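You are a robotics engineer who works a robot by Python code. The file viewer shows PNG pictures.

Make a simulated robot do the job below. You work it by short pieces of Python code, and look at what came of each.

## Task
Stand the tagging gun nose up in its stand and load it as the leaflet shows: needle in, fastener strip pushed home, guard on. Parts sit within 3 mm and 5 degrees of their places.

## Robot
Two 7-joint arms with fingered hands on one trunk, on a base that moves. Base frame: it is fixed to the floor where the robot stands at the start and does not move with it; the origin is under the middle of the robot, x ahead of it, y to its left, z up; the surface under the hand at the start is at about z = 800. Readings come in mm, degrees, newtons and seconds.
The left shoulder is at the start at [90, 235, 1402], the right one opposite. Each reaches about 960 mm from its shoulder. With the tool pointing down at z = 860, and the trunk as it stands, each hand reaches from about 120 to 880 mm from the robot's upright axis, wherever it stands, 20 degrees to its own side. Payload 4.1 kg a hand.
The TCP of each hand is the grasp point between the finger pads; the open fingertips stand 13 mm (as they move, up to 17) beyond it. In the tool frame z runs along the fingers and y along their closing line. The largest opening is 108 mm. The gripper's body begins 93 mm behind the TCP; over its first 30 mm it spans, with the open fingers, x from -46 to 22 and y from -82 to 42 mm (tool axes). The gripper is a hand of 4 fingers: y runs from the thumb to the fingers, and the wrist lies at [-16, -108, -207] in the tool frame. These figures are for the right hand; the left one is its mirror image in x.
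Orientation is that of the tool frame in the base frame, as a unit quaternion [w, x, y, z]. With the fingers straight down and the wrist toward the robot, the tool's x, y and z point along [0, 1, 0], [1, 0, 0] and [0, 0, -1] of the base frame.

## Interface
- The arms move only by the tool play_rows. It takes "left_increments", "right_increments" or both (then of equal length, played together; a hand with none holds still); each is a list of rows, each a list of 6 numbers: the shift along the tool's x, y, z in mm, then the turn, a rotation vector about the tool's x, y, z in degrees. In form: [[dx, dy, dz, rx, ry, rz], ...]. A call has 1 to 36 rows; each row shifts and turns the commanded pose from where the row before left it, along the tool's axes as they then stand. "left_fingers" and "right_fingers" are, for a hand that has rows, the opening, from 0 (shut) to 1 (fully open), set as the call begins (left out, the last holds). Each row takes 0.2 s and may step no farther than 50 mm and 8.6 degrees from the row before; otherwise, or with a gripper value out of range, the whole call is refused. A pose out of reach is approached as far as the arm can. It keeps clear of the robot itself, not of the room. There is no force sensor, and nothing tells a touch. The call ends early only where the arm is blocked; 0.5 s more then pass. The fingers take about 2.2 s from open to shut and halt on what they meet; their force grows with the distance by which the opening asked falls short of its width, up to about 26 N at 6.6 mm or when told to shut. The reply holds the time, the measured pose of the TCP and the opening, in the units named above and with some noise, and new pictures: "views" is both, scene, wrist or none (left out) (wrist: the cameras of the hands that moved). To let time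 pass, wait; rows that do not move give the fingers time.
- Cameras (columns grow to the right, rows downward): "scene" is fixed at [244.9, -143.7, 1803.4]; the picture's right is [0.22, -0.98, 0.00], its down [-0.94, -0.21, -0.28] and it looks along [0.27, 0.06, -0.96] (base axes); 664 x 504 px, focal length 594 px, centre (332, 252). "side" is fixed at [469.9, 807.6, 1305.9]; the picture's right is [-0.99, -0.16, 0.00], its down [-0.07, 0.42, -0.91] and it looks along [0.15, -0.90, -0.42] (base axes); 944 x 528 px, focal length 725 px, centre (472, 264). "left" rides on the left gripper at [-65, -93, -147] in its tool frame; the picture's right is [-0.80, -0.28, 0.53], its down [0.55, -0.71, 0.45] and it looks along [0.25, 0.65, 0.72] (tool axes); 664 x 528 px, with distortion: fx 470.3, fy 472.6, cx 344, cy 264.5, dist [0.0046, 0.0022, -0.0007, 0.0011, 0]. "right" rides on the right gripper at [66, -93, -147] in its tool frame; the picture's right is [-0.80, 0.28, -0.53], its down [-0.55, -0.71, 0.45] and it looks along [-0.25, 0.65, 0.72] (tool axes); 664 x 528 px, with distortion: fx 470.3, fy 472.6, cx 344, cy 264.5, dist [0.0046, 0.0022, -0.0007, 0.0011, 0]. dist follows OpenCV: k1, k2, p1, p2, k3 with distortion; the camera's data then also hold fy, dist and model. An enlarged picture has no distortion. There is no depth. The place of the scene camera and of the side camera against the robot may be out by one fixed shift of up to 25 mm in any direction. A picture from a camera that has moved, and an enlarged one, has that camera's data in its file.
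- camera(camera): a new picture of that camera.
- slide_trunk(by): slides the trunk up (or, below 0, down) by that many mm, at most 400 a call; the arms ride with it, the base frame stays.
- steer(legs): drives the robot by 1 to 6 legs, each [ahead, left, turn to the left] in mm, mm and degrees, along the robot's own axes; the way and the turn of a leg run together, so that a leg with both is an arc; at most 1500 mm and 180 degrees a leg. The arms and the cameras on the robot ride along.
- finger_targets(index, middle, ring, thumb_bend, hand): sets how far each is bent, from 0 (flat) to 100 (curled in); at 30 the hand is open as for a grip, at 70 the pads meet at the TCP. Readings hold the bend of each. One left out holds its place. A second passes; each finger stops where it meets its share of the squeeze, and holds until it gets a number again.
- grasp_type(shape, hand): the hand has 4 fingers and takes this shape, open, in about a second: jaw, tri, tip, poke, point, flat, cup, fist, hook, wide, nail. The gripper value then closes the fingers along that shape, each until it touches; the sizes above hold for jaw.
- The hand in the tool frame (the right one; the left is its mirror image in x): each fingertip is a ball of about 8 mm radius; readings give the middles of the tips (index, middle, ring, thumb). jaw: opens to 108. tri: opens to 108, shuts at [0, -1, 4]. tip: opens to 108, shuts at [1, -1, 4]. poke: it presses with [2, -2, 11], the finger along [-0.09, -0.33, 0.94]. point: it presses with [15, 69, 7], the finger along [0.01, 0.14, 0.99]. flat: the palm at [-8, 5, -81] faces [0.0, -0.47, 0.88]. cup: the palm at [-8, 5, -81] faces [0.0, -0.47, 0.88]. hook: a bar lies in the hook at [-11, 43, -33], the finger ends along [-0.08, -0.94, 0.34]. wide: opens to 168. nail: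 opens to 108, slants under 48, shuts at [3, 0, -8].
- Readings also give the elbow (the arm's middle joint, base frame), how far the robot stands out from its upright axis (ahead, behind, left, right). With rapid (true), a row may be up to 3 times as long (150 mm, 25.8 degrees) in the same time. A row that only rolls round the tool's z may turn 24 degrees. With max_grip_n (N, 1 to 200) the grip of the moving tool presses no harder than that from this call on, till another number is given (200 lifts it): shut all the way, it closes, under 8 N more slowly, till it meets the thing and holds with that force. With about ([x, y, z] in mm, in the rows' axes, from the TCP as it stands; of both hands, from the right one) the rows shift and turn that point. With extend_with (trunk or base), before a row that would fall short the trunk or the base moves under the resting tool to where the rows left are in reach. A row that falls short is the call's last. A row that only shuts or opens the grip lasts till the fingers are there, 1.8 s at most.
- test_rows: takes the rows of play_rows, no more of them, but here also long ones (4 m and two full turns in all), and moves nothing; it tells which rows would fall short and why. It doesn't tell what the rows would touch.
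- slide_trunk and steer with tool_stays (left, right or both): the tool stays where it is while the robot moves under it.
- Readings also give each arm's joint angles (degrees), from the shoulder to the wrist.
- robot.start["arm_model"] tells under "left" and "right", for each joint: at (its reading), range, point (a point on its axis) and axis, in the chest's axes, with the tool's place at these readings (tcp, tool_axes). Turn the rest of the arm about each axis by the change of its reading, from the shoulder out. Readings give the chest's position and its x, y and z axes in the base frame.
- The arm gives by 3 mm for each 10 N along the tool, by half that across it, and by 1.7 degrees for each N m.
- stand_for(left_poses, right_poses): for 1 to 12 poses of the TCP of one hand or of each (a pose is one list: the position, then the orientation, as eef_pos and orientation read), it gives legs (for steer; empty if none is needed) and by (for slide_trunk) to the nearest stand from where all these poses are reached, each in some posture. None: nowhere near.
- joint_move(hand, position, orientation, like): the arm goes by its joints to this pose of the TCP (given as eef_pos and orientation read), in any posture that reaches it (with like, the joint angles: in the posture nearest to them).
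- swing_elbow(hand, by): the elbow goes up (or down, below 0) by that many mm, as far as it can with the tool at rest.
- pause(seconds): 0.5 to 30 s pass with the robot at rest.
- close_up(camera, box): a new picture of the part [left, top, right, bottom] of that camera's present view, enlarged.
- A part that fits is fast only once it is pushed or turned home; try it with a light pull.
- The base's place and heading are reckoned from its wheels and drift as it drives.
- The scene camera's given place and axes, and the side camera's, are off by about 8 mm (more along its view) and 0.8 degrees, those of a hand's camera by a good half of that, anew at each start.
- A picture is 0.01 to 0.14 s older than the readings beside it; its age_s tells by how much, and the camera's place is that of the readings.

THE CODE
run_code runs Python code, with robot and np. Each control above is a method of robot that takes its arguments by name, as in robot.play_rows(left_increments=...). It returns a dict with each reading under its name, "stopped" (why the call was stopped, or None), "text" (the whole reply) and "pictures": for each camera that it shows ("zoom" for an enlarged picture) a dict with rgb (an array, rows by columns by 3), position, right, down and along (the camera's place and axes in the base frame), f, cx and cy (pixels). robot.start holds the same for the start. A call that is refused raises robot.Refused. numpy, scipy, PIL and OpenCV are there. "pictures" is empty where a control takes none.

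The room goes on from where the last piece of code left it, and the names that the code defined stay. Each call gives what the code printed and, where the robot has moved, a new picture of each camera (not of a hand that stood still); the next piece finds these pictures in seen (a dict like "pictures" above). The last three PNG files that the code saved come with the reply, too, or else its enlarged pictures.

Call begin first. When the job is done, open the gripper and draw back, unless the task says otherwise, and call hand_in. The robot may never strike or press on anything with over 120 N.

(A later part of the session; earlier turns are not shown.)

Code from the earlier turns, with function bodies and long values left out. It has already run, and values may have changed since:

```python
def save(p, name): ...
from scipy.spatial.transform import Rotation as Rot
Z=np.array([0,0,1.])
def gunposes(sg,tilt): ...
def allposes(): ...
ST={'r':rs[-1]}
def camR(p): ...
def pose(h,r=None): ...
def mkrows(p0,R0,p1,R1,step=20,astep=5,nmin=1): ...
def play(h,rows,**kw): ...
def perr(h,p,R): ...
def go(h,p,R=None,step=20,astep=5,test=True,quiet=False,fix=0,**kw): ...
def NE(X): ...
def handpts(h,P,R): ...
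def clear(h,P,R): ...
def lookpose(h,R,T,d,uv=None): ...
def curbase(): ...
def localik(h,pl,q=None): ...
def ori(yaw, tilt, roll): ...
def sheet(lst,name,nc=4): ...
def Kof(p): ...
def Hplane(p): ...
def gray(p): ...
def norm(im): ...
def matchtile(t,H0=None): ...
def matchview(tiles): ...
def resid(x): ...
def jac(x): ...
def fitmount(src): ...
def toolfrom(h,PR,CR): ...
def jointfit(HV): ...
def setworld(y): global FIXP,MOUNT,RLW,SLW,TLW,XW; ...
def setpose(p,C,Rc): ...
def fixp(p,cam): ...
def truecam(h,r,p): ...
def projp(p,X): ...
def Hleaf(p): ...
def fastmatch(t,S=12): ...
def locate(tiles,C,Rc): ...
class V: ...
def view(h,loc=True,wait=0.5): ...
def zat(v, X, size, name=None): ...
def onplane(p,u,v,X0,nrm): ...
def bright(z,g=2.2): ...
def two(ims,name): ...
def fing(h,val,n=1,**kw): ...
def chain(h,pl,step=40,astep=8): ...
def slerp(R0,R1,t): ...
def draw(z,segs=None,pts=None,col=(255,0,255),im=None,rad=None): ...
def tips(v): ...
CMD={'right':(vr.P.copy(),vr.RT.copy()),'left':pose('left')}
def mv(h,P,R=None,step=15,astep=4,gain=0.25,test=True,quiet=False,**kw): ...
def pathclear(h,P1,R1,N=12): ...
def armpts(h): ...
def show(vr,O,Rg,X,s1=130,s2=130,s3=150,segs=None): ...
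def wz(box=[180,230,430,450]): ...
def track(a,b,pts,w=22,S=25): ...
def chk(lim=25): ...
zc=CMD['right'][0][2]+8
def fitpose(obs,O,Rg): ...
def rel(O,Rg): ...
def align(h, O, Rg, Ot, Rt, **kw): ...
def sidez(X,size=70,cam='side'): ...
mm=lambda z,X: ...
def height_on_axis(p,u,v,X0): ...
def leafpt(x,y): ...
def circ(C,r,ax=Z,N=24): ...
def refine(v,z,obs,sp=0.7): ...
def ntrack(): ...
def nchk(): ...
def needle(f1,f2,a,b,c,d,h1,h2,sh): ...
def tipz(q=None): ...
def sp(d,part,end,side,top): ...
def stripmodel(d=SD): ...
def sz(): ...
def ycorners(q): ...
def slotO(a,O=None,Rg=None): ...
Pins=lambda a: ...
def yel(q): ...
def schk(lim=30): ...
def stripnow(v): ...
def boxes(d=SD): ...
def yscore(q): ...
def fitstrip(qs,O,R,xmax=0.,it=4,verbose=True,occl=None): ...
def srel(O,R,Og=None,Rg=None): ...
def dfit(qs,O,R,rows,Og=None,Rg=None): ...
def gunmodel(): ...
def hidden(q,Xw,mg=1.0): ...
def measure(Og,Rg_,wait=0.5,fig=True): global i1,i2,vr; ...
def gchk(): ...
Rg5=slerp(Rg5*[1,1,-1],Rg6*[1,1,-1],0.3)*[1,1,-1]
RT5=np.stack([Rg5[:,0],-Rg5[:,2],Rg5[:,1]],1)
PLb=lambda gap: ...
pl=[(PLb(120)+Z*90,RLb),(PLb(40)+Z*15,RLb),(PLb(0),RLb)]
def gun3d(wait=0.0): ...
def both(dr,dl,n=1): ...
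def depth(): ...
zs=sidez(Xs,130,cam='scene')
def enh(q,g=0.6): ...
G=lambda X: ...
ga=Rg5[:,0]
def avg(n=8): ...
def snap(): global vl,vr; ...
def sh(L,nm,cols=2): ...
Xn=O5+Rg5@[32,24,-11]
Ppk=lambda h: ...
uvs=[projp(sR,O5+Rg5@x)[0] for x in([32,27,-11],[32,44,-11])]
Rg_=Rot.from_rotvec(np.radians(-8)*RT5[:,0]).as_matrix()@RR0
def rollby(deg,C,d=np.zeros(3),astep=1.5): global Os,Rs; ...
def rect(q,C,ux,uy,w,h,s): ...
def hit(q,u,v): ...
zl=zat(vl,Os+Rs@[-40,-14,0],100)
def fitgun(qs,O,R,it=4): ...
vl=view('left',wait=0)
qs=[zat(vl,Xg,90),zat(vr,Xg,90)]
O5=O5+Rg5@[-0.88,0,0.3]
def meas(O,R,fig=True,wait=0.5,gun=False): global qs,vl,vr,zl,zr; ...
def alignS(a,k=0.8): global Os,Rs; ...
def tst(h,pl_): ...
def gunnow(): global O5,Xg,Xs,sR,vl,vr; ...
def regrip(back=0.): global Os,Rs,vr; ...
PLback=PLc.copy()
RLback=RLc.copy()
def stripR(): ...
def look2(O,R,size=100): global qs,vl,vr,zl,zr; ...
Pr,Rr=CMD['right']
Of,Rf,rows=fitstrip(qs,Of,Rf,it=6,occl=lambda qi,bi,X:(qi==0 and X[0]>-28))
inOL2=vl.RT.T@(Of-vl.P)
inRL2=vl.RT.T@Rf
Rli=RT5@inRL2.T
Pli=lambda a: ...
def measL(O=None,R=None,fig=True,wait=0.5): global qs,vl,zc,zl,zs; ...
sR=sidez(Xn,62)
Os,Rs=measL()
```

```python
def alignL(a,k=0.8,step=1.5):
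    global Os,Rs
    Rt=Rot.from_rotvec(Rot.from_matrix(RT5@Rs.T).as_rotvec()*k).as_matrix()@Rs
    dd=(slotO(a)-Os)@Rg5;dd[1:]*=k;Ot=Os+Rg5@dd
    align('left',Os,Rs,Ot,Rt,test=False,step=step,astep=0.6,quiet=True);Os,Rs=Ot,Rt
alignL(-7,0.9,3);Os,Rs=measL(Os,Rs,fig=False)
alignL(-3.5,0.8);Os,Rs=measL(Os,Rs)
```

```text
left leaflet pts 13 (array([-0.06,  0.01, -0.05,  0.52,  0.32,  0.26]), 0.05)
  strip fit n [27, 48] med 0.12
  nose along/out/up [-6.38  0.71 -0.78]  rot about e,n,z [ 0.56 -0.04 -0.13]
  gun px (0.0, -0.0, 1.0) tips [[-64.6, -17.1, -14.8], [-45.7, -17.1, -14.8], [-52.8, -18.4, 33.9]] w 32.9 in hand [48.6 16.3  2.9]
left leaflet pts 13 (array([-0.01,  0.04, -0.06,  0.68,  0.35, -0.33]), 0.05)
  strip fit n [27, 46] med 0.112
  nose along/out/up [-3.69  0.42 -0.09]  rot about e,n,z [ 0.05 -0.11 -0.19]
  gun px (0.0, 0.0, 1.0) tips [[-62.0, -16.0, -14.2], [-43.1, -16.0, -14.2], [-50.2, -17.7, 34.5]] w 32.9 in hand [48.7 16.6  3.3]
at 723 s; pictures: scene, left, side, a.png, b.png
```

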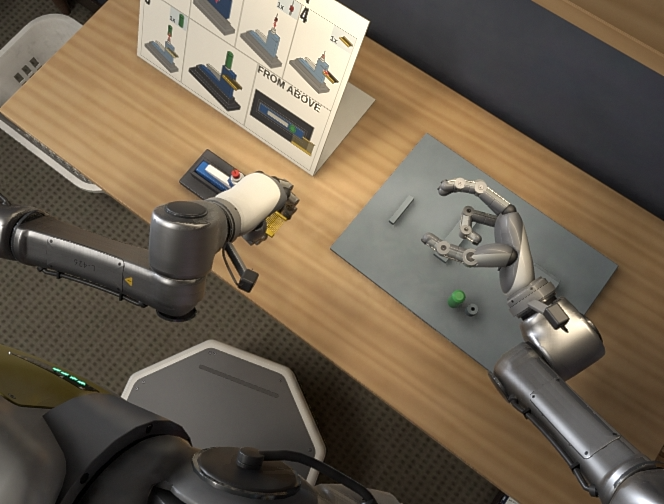

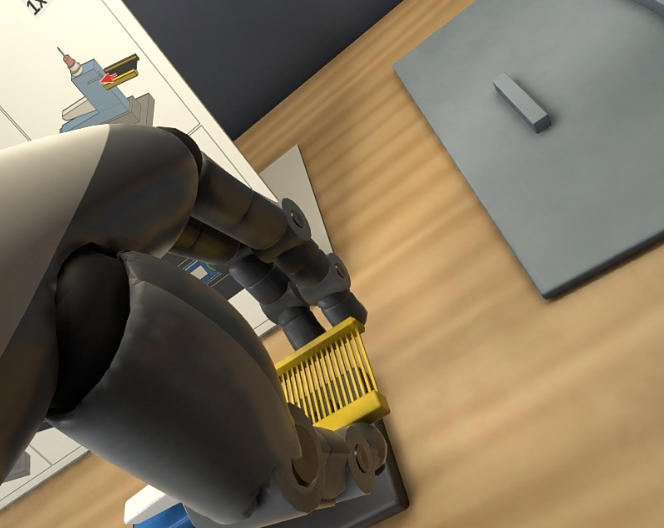

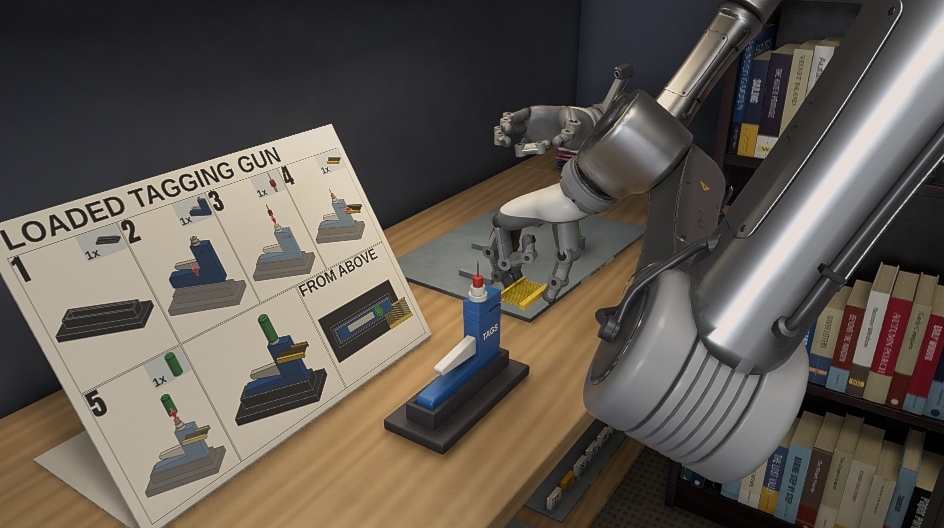

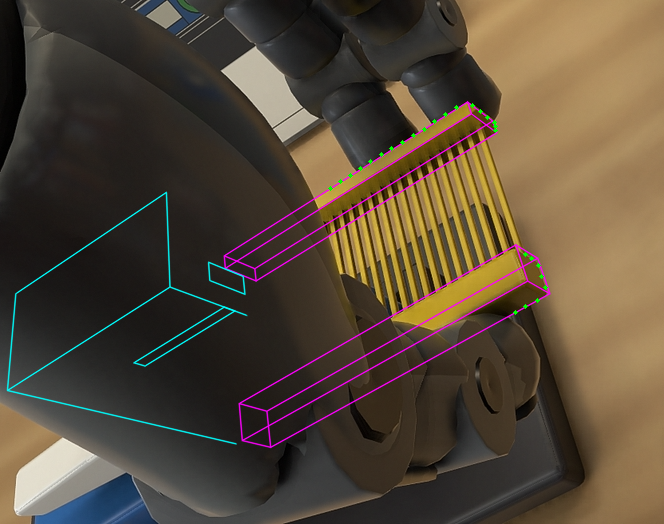

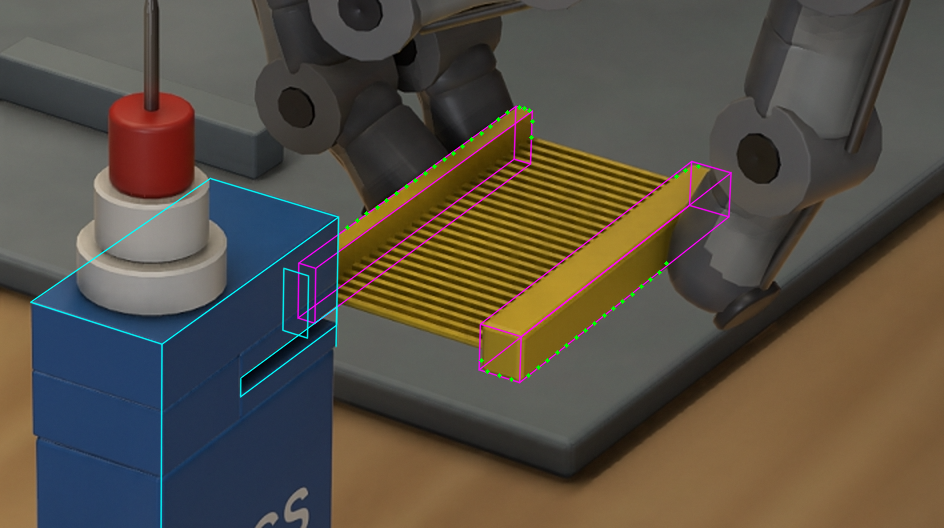

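```python
def gpx(): 
    ST['r']=robot.pause(seconds=0.5);t=track(sR,sidez(Xn,62),uvs[:1],w=30,S=60)[0];print('gun',t);return abs(t[0])>4 or abs(t[1])>3
alignL(-1.5,0.8)
bad=gpx()
for k in range(3):
    if bad: break
    both(0*ga,ga*2.0,2);Os=Os+ga*2.0;bad=gpx()
Os,Rs=measL(Os,Rs,fig=bad)
if not bad:
    for a_ in(11,17,20):
        alignL(a_,0.6);Os,Rs=measL(Os,Rs,fig=(a_==20))
        if gpx(): break
```

```text
gun (0.0, 0.0, 1.0)
gun (0.0, 0.0, 1.0)
gun (0.0, 0.0, 1.0)
gun (0.0, 0.0, 1.0)
left leaflet pts 14 (array([ 0.01, -0.01, -0.1 ,  0.29, -0.09, -0.22]), 0.04)
  strip fit n [31, 43] med 0.084
  nose along/out/up [ 4.88 -0.06 -0.5 ]  rot about e,n,z [ 0.37 -0.01  0.12]
  gun px (0.0, 0.0, 1.0) tips [[-53.6, -17.4, -14.2], [-34.3, -17.2, -14.6], [-41.6, -18.2, 34.9]] w 33.4 in hand [48.6 16.5  3.1]
left leaflet pts 15 (array([ 0.02,  0.03, -0.06,  0.87,  0.85,  0.43]), 0.07)
  strip fit n [29, 39] med 0.049
  nose along/out/up [11.07 -0.4   0.17]  rot about e,n,z [-0.1   0.49  0.09]
  gun px (0.1, 0.1, 0.99) tips [[-47.5, -17.2, -13.9], [-28.2, -16.9, -14.3], [-35.4, -18.3, 35.2]] w 33.1 in hand [48.7 16.5  2.9]
gun (5.4, 1.1, 0.98)
at 731 s; pictures: scene, left, side, 2296_zoom.png, 2297_zoom.png, 2299_zoom.png
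```

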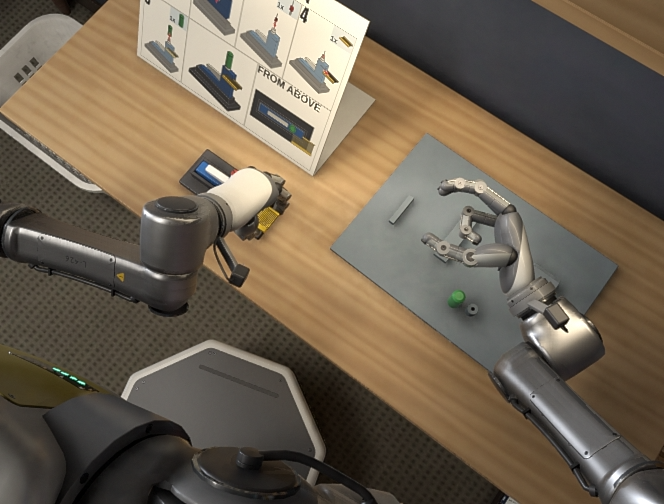

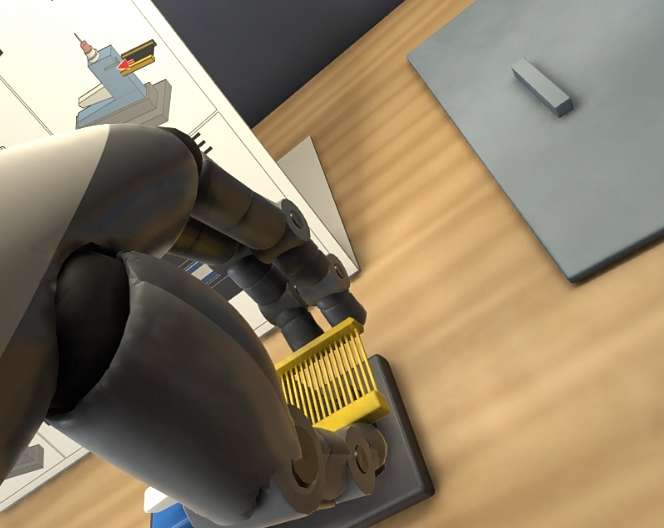

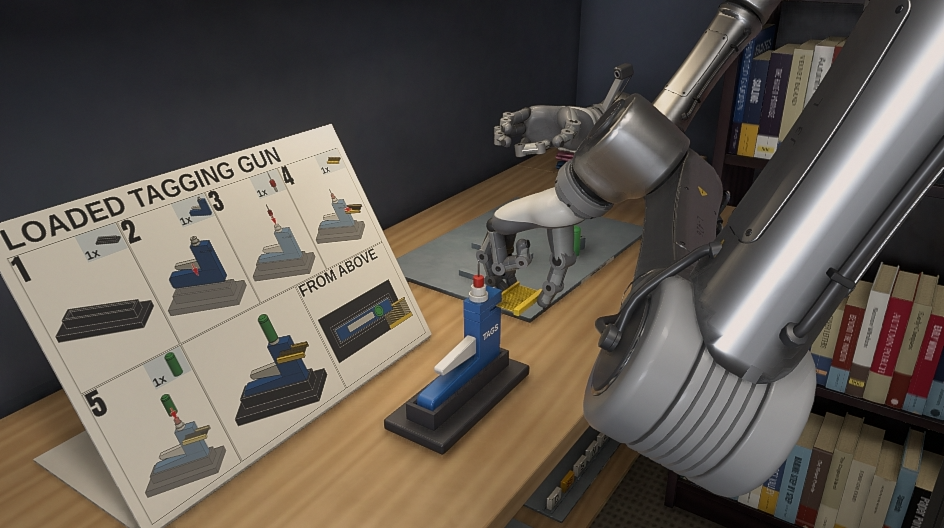

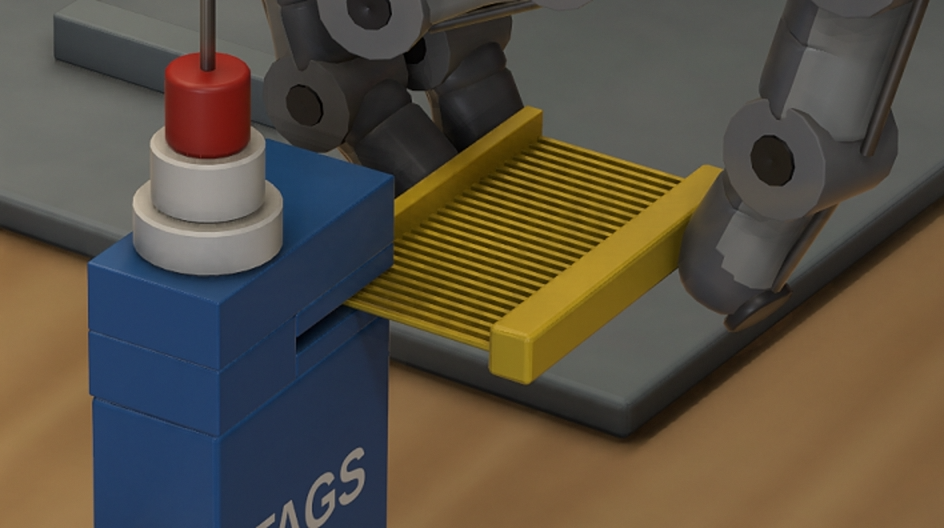

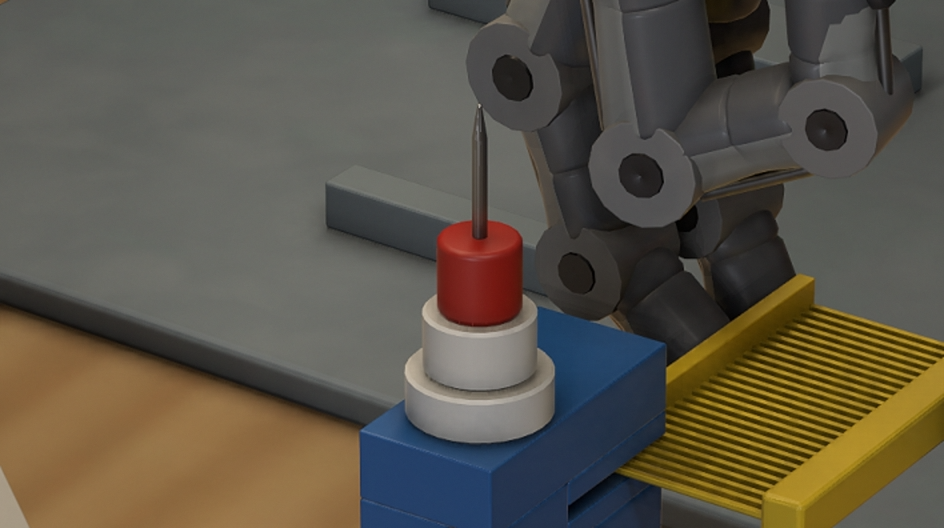

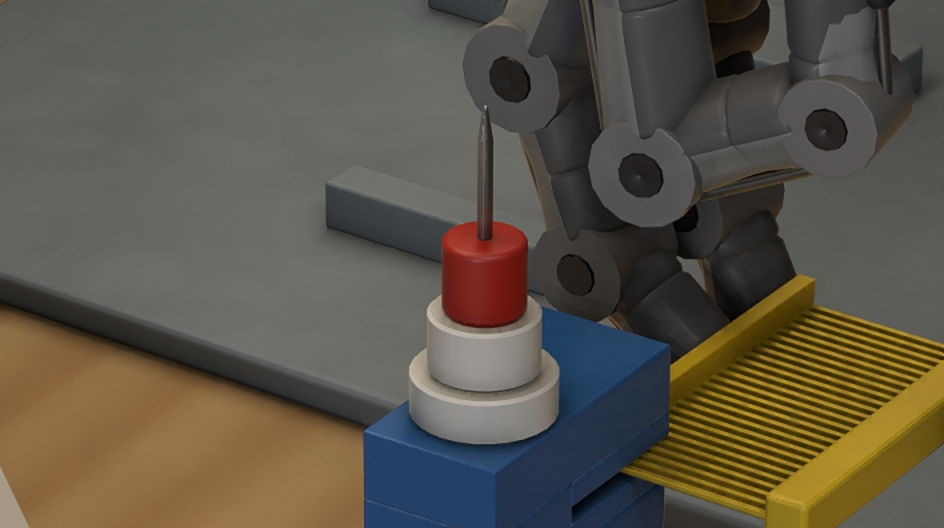

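```python
Os,Rs=measL(Os,Rs,fig=False)
for a_ in(16,20,21.5,23,24.2):
    alignL(a_,0.6);Os,Rs=measL(Os,Rs,fig=False)
save(sidez(O5+Rg5@[15,0,0],80),'a.png')
```

```text
left leaflet pts 15 (array([ 0.02,  0.04, -0.06,  0.9 ,  0.89,  0.41]), 0.05)
  strip fit n [29, 40] med 0.069
  nose along/out/up [11.25 -0.69  0.62]  rot about e,n,z [-0.86  1.    0.4 ]
  gun px (3.3, 0.8, 0.98) tips [[-46.3, -17.7, -14.0], [-28.0, -16.7, -13.1], [-35.9, -18.5, 35.1]] w 32.3 in hand [49.  16.1  2.5]
left leaflet pts 16 (array([-0.02,  0.06, -0.04,  0.56,  1.06, -0.28]), 0.05)
  strip fit n [29, 39] med 0.085
  nose along/out/up [16.01 -0.32  0.67]  rot about e,n,z [-0.48  0.23  0.54]
  gun px (0.2, 0.2, 0.98) tips [[-41.7, -16.9, -14.3], [-23.4, -16.1, -13.5], [-31.2, -17.6, 34.7]] w 32.5 in hand [49.  16.2  2.7]
left leaflet pts 19 (array([ 0.03,  0.05, -0.09,  0.52,  0.71,  1.01]), 0.08)
  strip fit n [29, 38] med 0.068
  nose along/out/up [20.64 -0.08  0.36]  rot about e,n,z [-0.55  0.19 -0.12]
  gun px (0.2, 0.2, 0.94) tips [[-37.2, -17.0, -13.8], [-18.9, -16.3, -13.1], [-26.3, -17.2, 35.2]] w 32.1 in hand [49.1 16.4  2.7]
left leaflet pts 19 (array([-0.04,  0.08, -0.06,  0.4 ,  0.91,  0.97]), 0.08)
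  strip fit n [24, 38] med 0.069
  nose along/out/up [21.45  0.28  1.09]  rot about e,n,z [-0.34  0.35 -0.06]
  gun px (0.2, 0.3, 0.92) tips [[-37.0, -16.8, -14.5], [-18.7, -16.1, -13.8], [-26.1, -17.1, 34.5]] w 33.0 in hand [49.8 16.1  2.1]
left leaflet pts 21 (array([-0.  ,  0.06, -0.06, -0.01,  0.57,  0.36]), 0.06)
  strip fit n [29, 37] med 0.081
  nose along/out/up [22.8  -0.26 -0.07]  rot about e,n,z [ 0.24 -0.08  0.44]
  gun px (0.2, 0.4, 0.82) tips [[-34.9, -17.4, -14.2], [-16.6, -16.8, -13.4], [-24.5, -17.4, 34.8]] w 33.0 in hand [49.1 16.3  2.5]
left leaflet pts 21 (array([-0.06,  0.05, -0.07,  0.8 ,  0.46,  1.  ]), 0.06)
  strip fit n [28, 37] med 0.071
  nose along/out/up [24.07  0.03 -0.46]  rot about e,n,z [ 0.39  0.38 -0.12]
  gun px (0.3, 0.5, 0.76) tips [[-33.7, -18.5, -14.1], [-15.3, -17.8, -13.5], [-22.8, -18.4, 34.8]] w 33.0 in hand [49.  16.2  1.9]
at 739 s; pictures: scene, left, side, a.png
```

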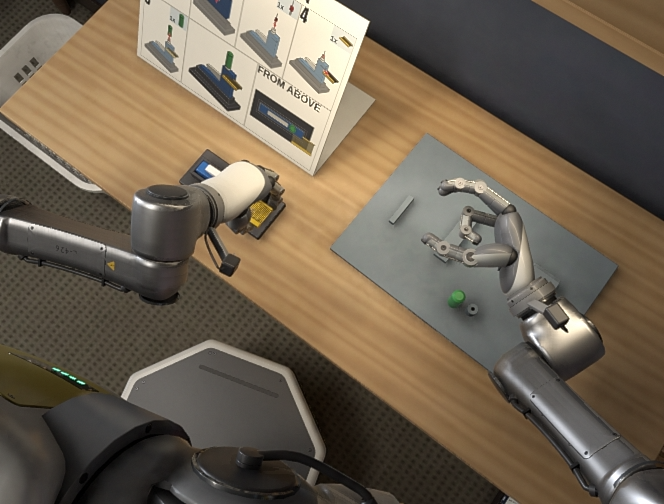

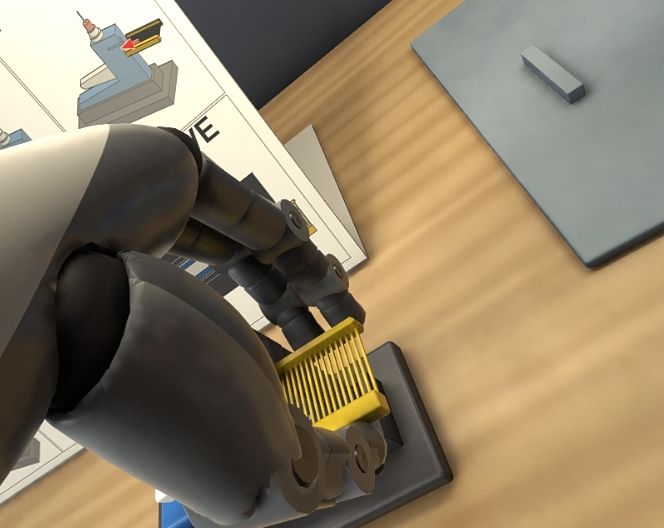

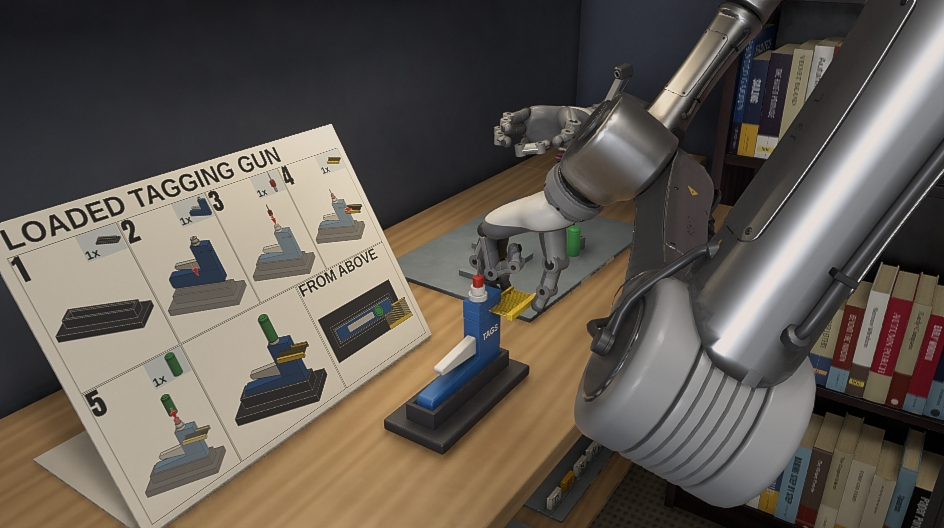

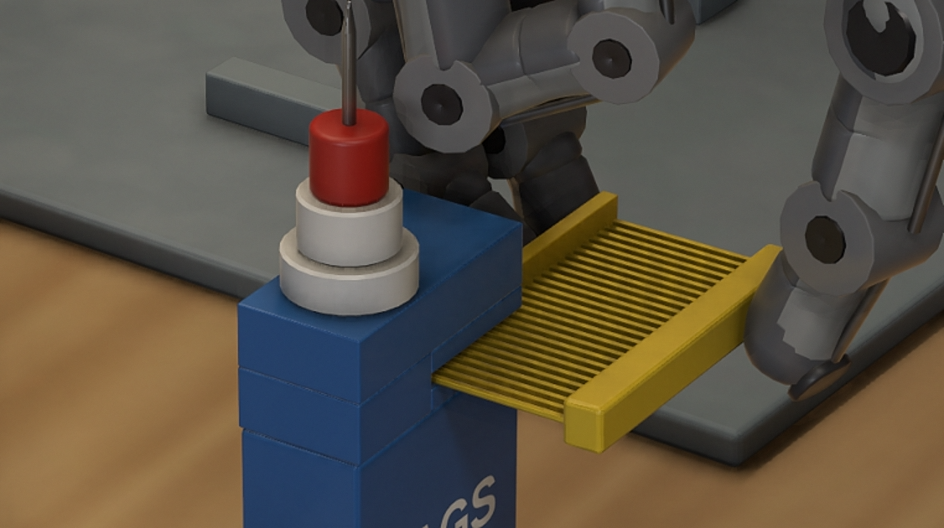

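```python
both(0*ga,ga*2.2,2);Os=Os+ga*2.2;Os,Rs=measL(Os,Rs,fig=False)
both(0*ga,-ga*1.3,2);Os=Os-ga*1.3;Os,Rs=measL(Os,Rs,fig=False)
fing('left',0.45)
ST['r']=robot.pause(seconds=1.0)
save(sidez(O5+Rg5@[15,0,0],80),'c.png')
O_,R_=measL(Os,Rot.from_rotvec(np.radians(-6)*ga).as_matrix()@Rs,fig=False)
dfit(qs,O_,R_,[])
```

```text
left leaflet pts 21 (array([-0.06,  0.03, -0.1 ,  1.08,  0.56,  0.84]), 0.05)
  strip fit n [28, 36] med 0.068
  nose along/out/up [25.4   0.18 -0.01]  rot about e,n,z [ 0.19  0.13 -0.66]
  gun px (-6.2, 1.5, 0.76) tips [[-31.9, -17.8, -13.8], [-14.4, -17.3, -13.5], [-21.0, -17.7, 35.2]] w 33.0 in hand [48.6 16.7  2.1]
left leaflet pts 21 (array([-0.06,  0.03, -0.08,  1.1 ,  0.53,  0.87]), 0.05)
  strip fit n [28, 37] med 0.069
  nose along/out/up [25.09 -0.19 -0.4 ]  rot about e,n,z [ 0.4  -0.37 -0.45]
  gun px (-2.5, 3.3, 0.76) tips [[-32.4, -17.7, -13.6], [-14.9, -17.2, -13.3], [-21.6, -17.6, 35.4]] w 33.0 in hand [48.8 16.5  2.6]
open 0.45 47.7 [52.0, 52.0, 96.0, 52.0] [[-8.8, 31.8, 4.5], [8.7, 32.0, 4.4], [27.1, -7.9, -60.3], [3.3, -32.8, 3.3]]
left leaflet pts 20 (array([-0.06,  0.05, -0.08,  1.03,  0.55,  0.97]), 0.06)
  strip fit n [27, 45] med 0.046
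  nose along/out/up [25.49 -0.25  1.1 ]  rot about e,n,z [-7.91  0.87 -0.03]
  gun px (-19.2, -34.3, 0.45) tips [[-32.4, -16.8, -22.2], [-14.9, -16.9, -22.3], [-20.5, -18.2, 42.4]] w 48.3 in hand [49.1 16.6  1.3]
at 744 s; pictures: scene, left, side, c.png, a.png, b.png
```

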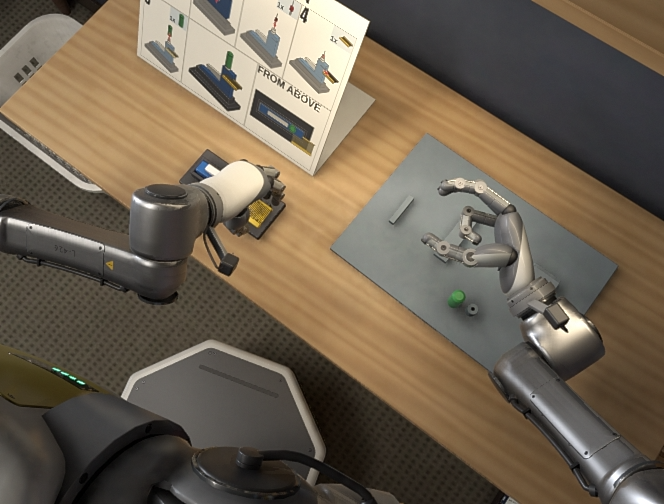

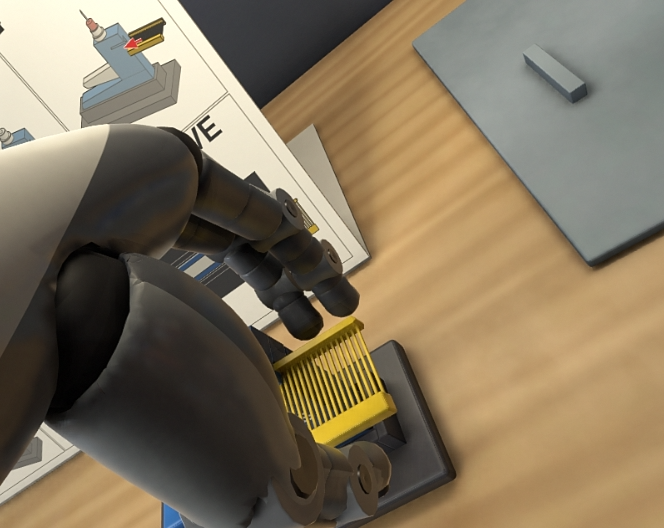

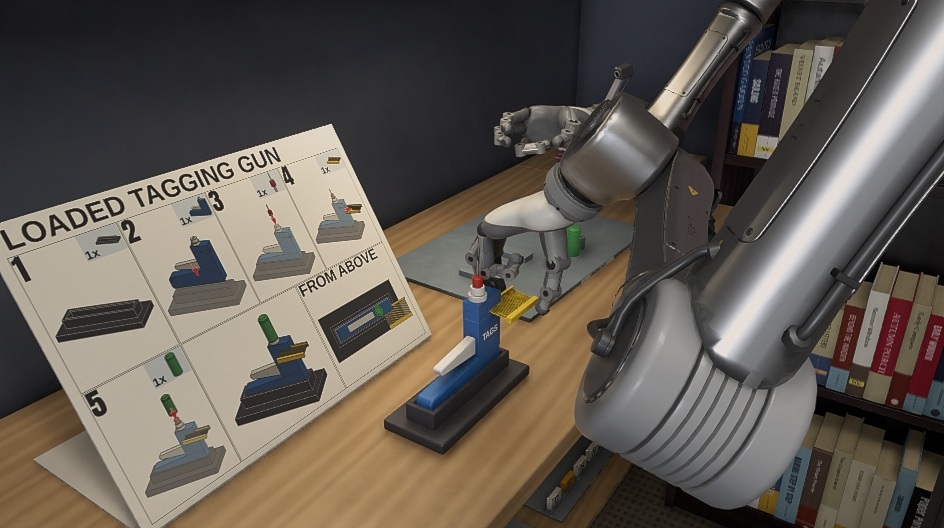

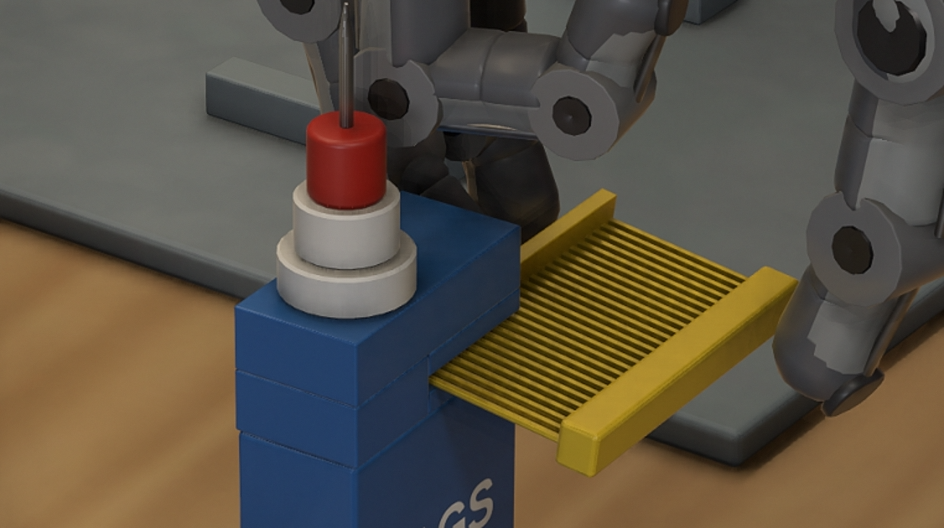

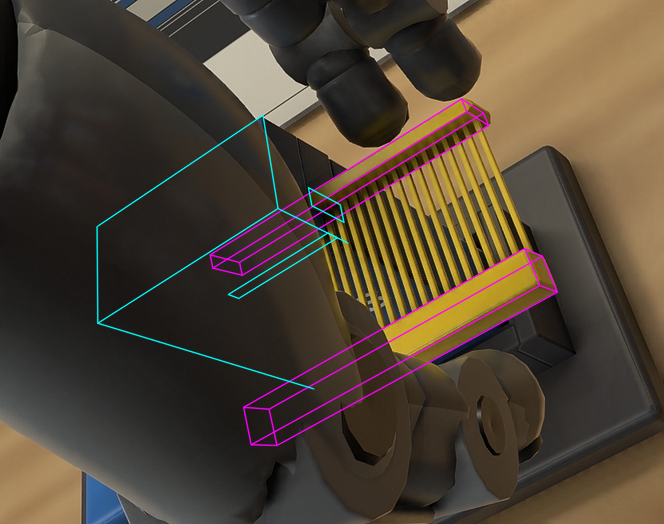

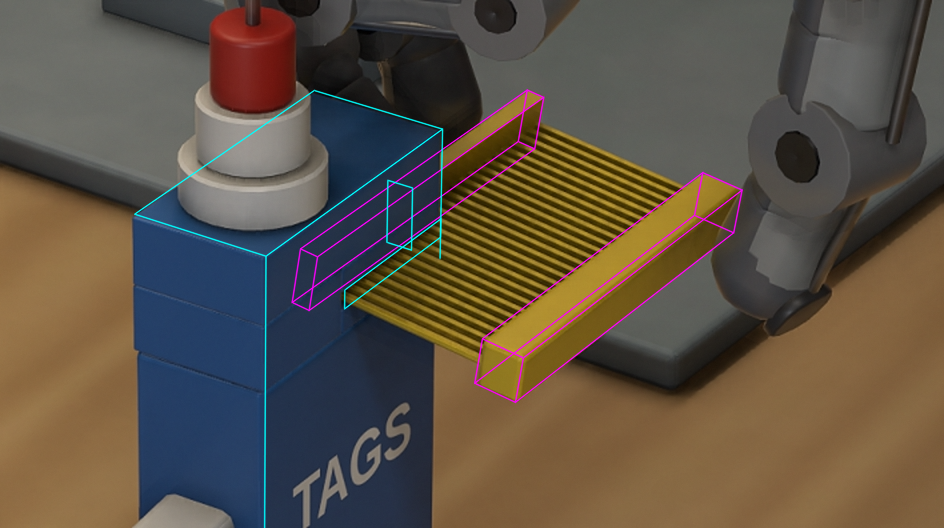

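```python
Os,Rs=O_,R_
P,R=CMD['left']
mv('left',P-ga*20,gain=0,step=6);mv('left',P-ga*45+Z*40,gain=0,step=10);mv('left',P-ga*45+Z*135,gain=0)
print(pathclear('left',pl[0][0]+Z*55,RLback))
mv('left',pl[0][0]+Z*55,RLback,gain=0)
def leftpoke():
    ST['r']=robot.grasp_type(shape='poke',hand='left');fing('left',0.0,max_grip_n=200)
    robot.finger_targets(index=68,hand='left');ST['r']=robot.pause(seconds=1);print(ST['r']['left_fingertips'])
leftpoke()
mv('left',pl[0][0],RLback,gain=0);mv('left',PLback+ga*35+Z*15,gain=0);mv('left',PLback+ga*8,gain=0,step=8)
Pq=O5+Rg5@[-24,-15.6,9]
fing('right',0.5)
mv('right',Pq-ga*90+Z*80,Rg_,gain=0);mv('right',Pq-ga*25+Z*35,Rg_,gain=0);mv('right',Pq-ga*12,Rg_,gain=0,step=8)
gunnow();print(G(tips(vl)[0]))
Os,Rs=meas(Os,Rs,wait=0)
```

```text
left at [525.2  30.9 900.9] err [ 1.47  2.3  -1.67] [ 0.3   0.11 -0.04] q [24, 17, -78, 111, -11, -84, 72] w 48.3
left at [514.    8.  941.5] err [ 0.56  2.18 -1.02] [0.23 0.21 0.11] q [26, 13, -77, 114, -10, -91, 71] w 48.3
left at [ 513.7    7.8 1037.2] err [ 0.26  1.98 -0.32] [0.23 0.21 0.11] q [31, 9, -72, 124, -4, -106, 67] w 48.3
[139.46 191.79]
left at [ 627.5  232.1 1048.5] err [1.37 2.99 1.5 ] [ 0.23 -0.17 -0.04] q [5, 53, -32, 126, 60, -28, 56] w 48.3
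open 0.0 0.3 [71.0, 93.0, 95.0, 100.0] [[-2.4, 1.8, 2.7], [9.3, -4.1, -51.3], [27.3, -8.3, -59.8], [-6.2, -4.0, -43.7]]
[[-11.1, 20.0, 7.9], [9.3, -4.1, -51.3], [27.3, -8.3, -59.8], [-6.2, -4.0, -43.7]]
left at [627.2 231.8 991. ] err [ 1.07  2.69 -1.  ] [ 0.27 -0.21 -0.1 ] q [5, 52, -37, 119, 63, -23, 48] w 42.5
left at [591.7 158.4 912.8] err [-0.34  1.96 -0.38] [ 0.41 -0.23 -0.11] q [2, 37, -42, 111, 51, -22, 46] w 42.5
left at [581.3 134.3 897.8] err [ 0.38  2.47 -0.33] [ 0.35 -0.15 -0.15] q [1, 32, -42, 110, 47, -23, 45] w 42.5
open 0.5 54.3 [50.0, 50.0, 95.0, 50.0] [[8.9, 34.7, 3.9], [-10.0, 34.1, 3.4], [-27.6, -8.3, -60.4], [-2.9, -34.5, 3.2]]
right at [499.1 -31.2 978.9] err [ 2.7   1.41 -1.3 ] [0.08 0.08 0.07] q [-6, 13, -51, 128, -40, -94, 58] w 54.6
right at [526.1  28.4 934.6] err [ 2.95  1.77 -0.73] [ 0.    0.02 -0.09] q [-3, 7, -54, 115, -43, -90, 65] w 54.6
right at [532.2  41.  899.8] err [ 3.69  2.52 -0.55] [0.08 0.08 0.07] q [-1, 9, -57, 109, -42, -88, 73] w 54.6
right leaflet pts 19 (array([-0.02, -0.05, -0.06, -0.95, -0.48, -0.26]), 0.08)
left leaflet pts 49 (array([-0.08, -0.14,  0.07,  0.36,  1.  , -0.69]), 0.06)
  gun fit n 141 med 0.069 slot shift [ 0.75 -0.14  0.18] rot a,b,c [ 0.7  -0.32  0.33]
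[ 64.2 -13.1 -22.7]
right leaflet pts 19 (array([-0.02, -0.05, -0.06, -0.95, -0.49, -0.25]), 0.08)
left leaflet pts 49 (array([-0.08, -0.14,  0.07,  0.36,  1.01, -0.7 ]), 0.06)
  strip fit n [43, 65] med 0.088
  nose along/out/up [24.85  0.05  0.63]  rot about e,n,z [-7.54  0.83  0.1 ]
  gun px (-0.0, -0.0, 1.0) tips [[-25.1, -14.9, -28.4], [-45.2, -13.9, -27.2], [-35.6, -25.6, 40.1]] w 54.6
at 772 s; pictures: scene, right, left, side, a.png, b.png
```

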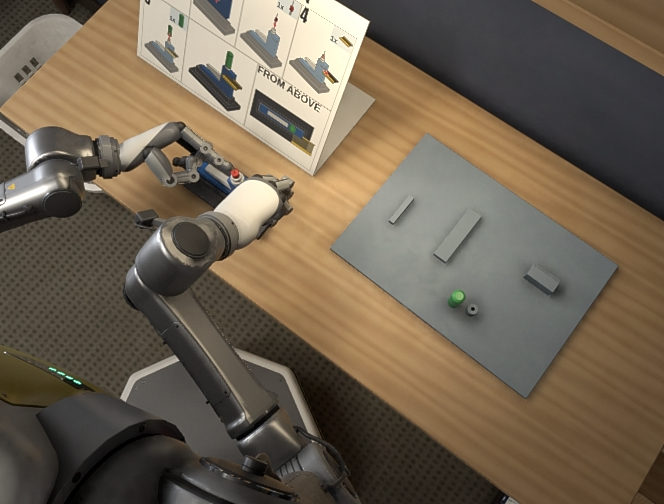

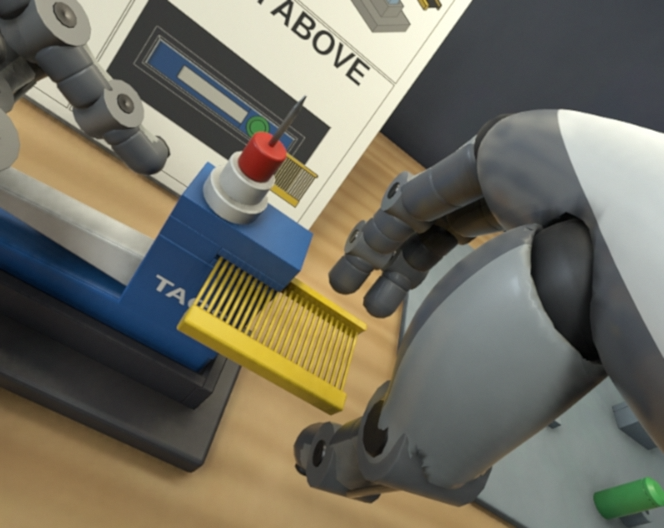

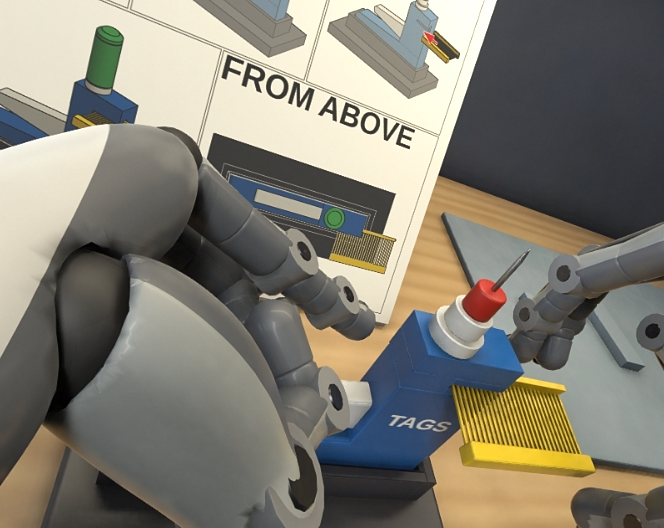

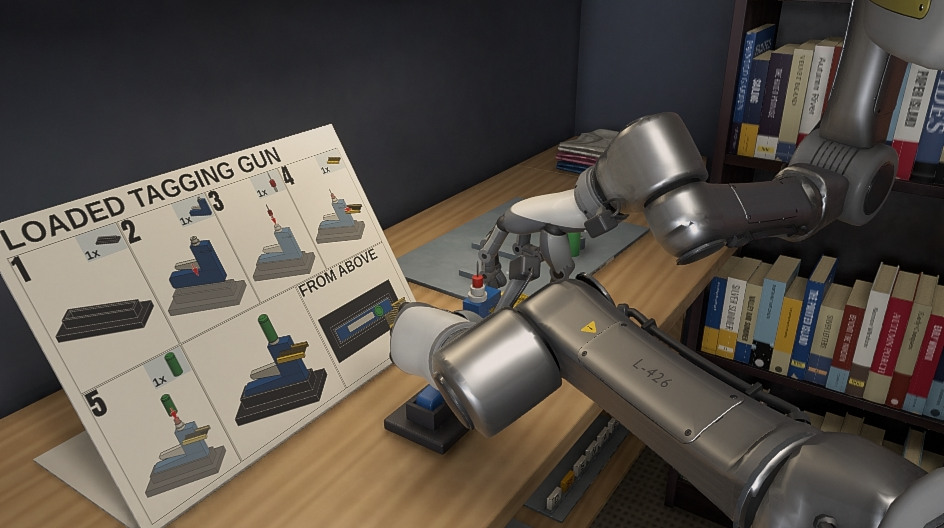

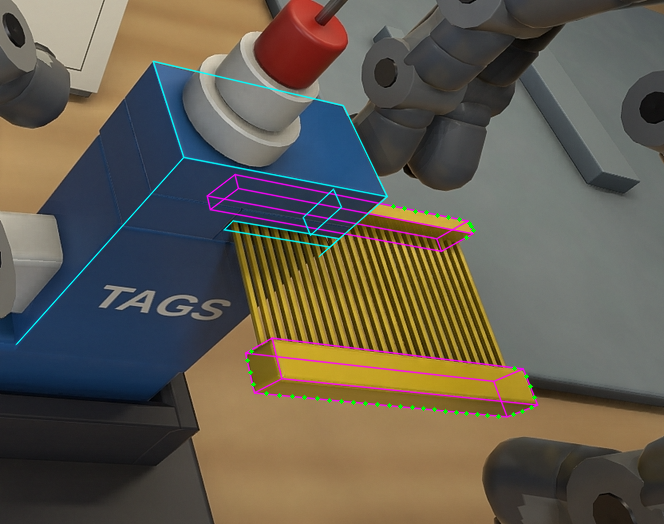

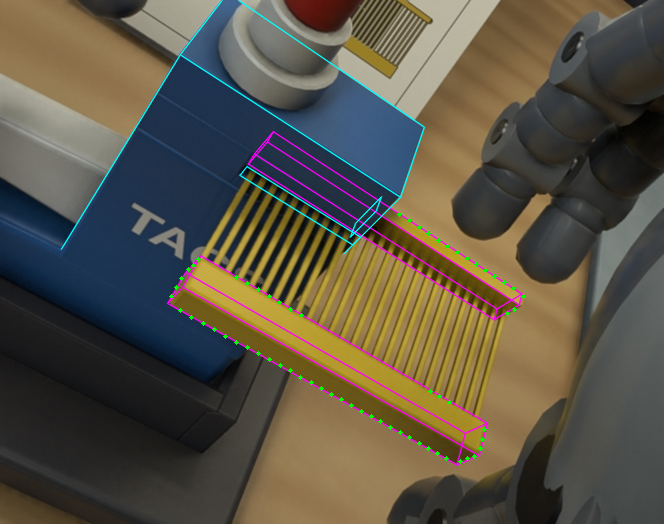

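```python
tl=G(tips(vl)[0]);both(0*ga,Rg5@(np.array([58,-16,-8.5])-tl),4)
regrip(1.0)
alignS(24.3,0.7)
fing('right',0.0,max_grip_n=14)
Os,Rs=meas(Os,Rs,fig=False);tl=G(tips(vl)[0]);print(tl)
both(0*ga,Rg5@(np.array([54.3,-16,-8.5])-tl),2)
e0=avg(5);PR0=CMD['right'][0].copy();PL0=CMD['left'][0].copy()
for k in range(3):
    both(ga*1.4,-ga*1.8,2); ee=avg(3); print(k,'give R',np.round(ee[0]-e0[0],2),'L',np.round(ee[1]-e0[1],2))
    Os,Rs=meas(Os,Rs,fig=(k==2),wait=0);tl=G(tips(vl)[0]);print('left tip',tl)
    if abs(tl[2]+9)>6: break
```

```text
right at [531.9  44.6 901.2] err [ 3.99  1.44 -0.16] [0.08 0.08 0.07] q [-1, 8, -58, 108, -42, -88, 72] w 54.6
right leaflet pts 20 (array([-0.02,  0.03, -0.03, -0.51, -0.47, -0.65]), 0.06)
right leaflet pts 24 (array([-0.02, -0.01, -0.01, -0.92,  0.2 , -0.77]), 0.06)
true [-24.5 -15.5   9.5] [[-15.7, -13.8, -25.4], [-35.8, -12.8, -24.2], [-50.4, 41.9, 28.8], [-26.3, -24.5, 43.1]]
open 0.0 33.5 [58.0, 58.0, 96.0, 56.0] [[9.2, 23.2, 4.2], [-9.9, 23.1, 3.9], [-26.5, -7.8, -61.1], [-3.0, -27.5, 3.2]]
right leaflet pts 24 (array([-0.02, -0.01, -0.  , -0.95,  0.19, -0.78]), 0.06)
left leaflet pts 50 (array([-0.1 , -0.14,  0.02,  0.31,  1.03, -0.92]), 0.07)
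  strip fit n [37, 51] med 0.081
  nose along/out/up [24.48  0.09  0.73]  rot about e,n,z [-7.75  1.02 -0.23]
  gun px (0.9, 0.2, 0.81) tips [[-16.4, -15.8, -13.0], [-34.4, -15.8, -13.7], [-26.6, -23.3, 36.2]] w 32.4
  nose along/out/up [24.48  0.09  0.73]  rot about e,n,z [-7.75  1.02 -0.23]
right at [533.4  47.6 902.8] err [ 3.79  1.7  -1.14] [ 0.1  -0.15 -0.35] q [0, 6, -54, 110, -34, -93, 67] w 32.8
right leaflet pts 20 (array([ 0.01,  0.01, -0.03, -0.74, -0.19,  0.12]), 0.07)
left leaflet pts 50 (array([-0.1 , -0.14,  0.03,  0.33,  1.04, -0.9 ]), 0.07)
  strip fit n [38, 51] med 0.082
  nose along/out/up [22.58 -0.13  1.  ]  rot about e,n,z [-0.27  1.07 -0.43]
  gun px (1.3, 0.2, 0.78) tips [[-18.0, -16.4, -12.6], [-36.6, -16.4, -13.4], [-28.5, -17.3, 37.0]] w 32.2
open 0.0 32.1 [60.0, 59.0, 100.0, 57.0] [[9.6, 21.6, 3.9], [-10.2, 22.2, 4.9], [-26.7, -4.9, -69.6], [-1.9, -25.8, 3.4]]
right leaflet pts 20 (array([ 0.02, -0.03, -0.03, -0.36,  0.19, -0.97]), 0.08)
left leaflet pts 49 (array([-0.11, -0.17,  0.03, -0.07,  0.93, -0.52]), 0.06)
  strip fit n [38, 50] med 0.087
  nose along/out/up [24.49 -0.12 -0.22]  rot about e,n,z [-0.53 -0.39  0.09]
  gun px (1.3, 0.3, 0.76) tips [[-16.2, -16.8, -13.1], [-36.0, -17.1, -13.0], [-26.1, -17.7, 34.7]] w 31.2
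[ 57.1 -16.2  -9.2]
  err R [ 2.65 -0.12 -2.38] L [0.9  1.06 1.01] tips [9.6, 21.6, 3.9] [-11.7, 21.2, 8.3]
  err R [ 2.12 -0.8  -1.98] L [ 2.26 -0.33  1.59] tips [9.0, 22.2, 3.8] [-11.4, 32.6, 8.4]
0 give R [-0.52 -0.68  0.4 ] L [ 1.36 -1.4   0.58]
right leaflet pts 20 (array([-0.02, -0.05, -0.09, -0.14,  0.03, -0.62]), 0.08)
left leaflet pts 48 (array([-0.09, -0.11,  0.02,  0.67,  0.17, -1.03]), 0.06)
  strip fit n [37, 49] med 0.07
  nose along/out/up [25.2   0.45  0.92]  rot about e,n,z [0.37 0.46 0.06]
  gun px (-6.4, -2.3, 0.77) tips [[-16.1, -16.4, -14.4], [-34.1, -16.2, -14.5], [-25.4, -17.5, 34.0]] w 30.8
left tip [ 54.4 -16.3 -20. ]
at 789 s; pictures: scene, right, left, side, a.png, b.png
```

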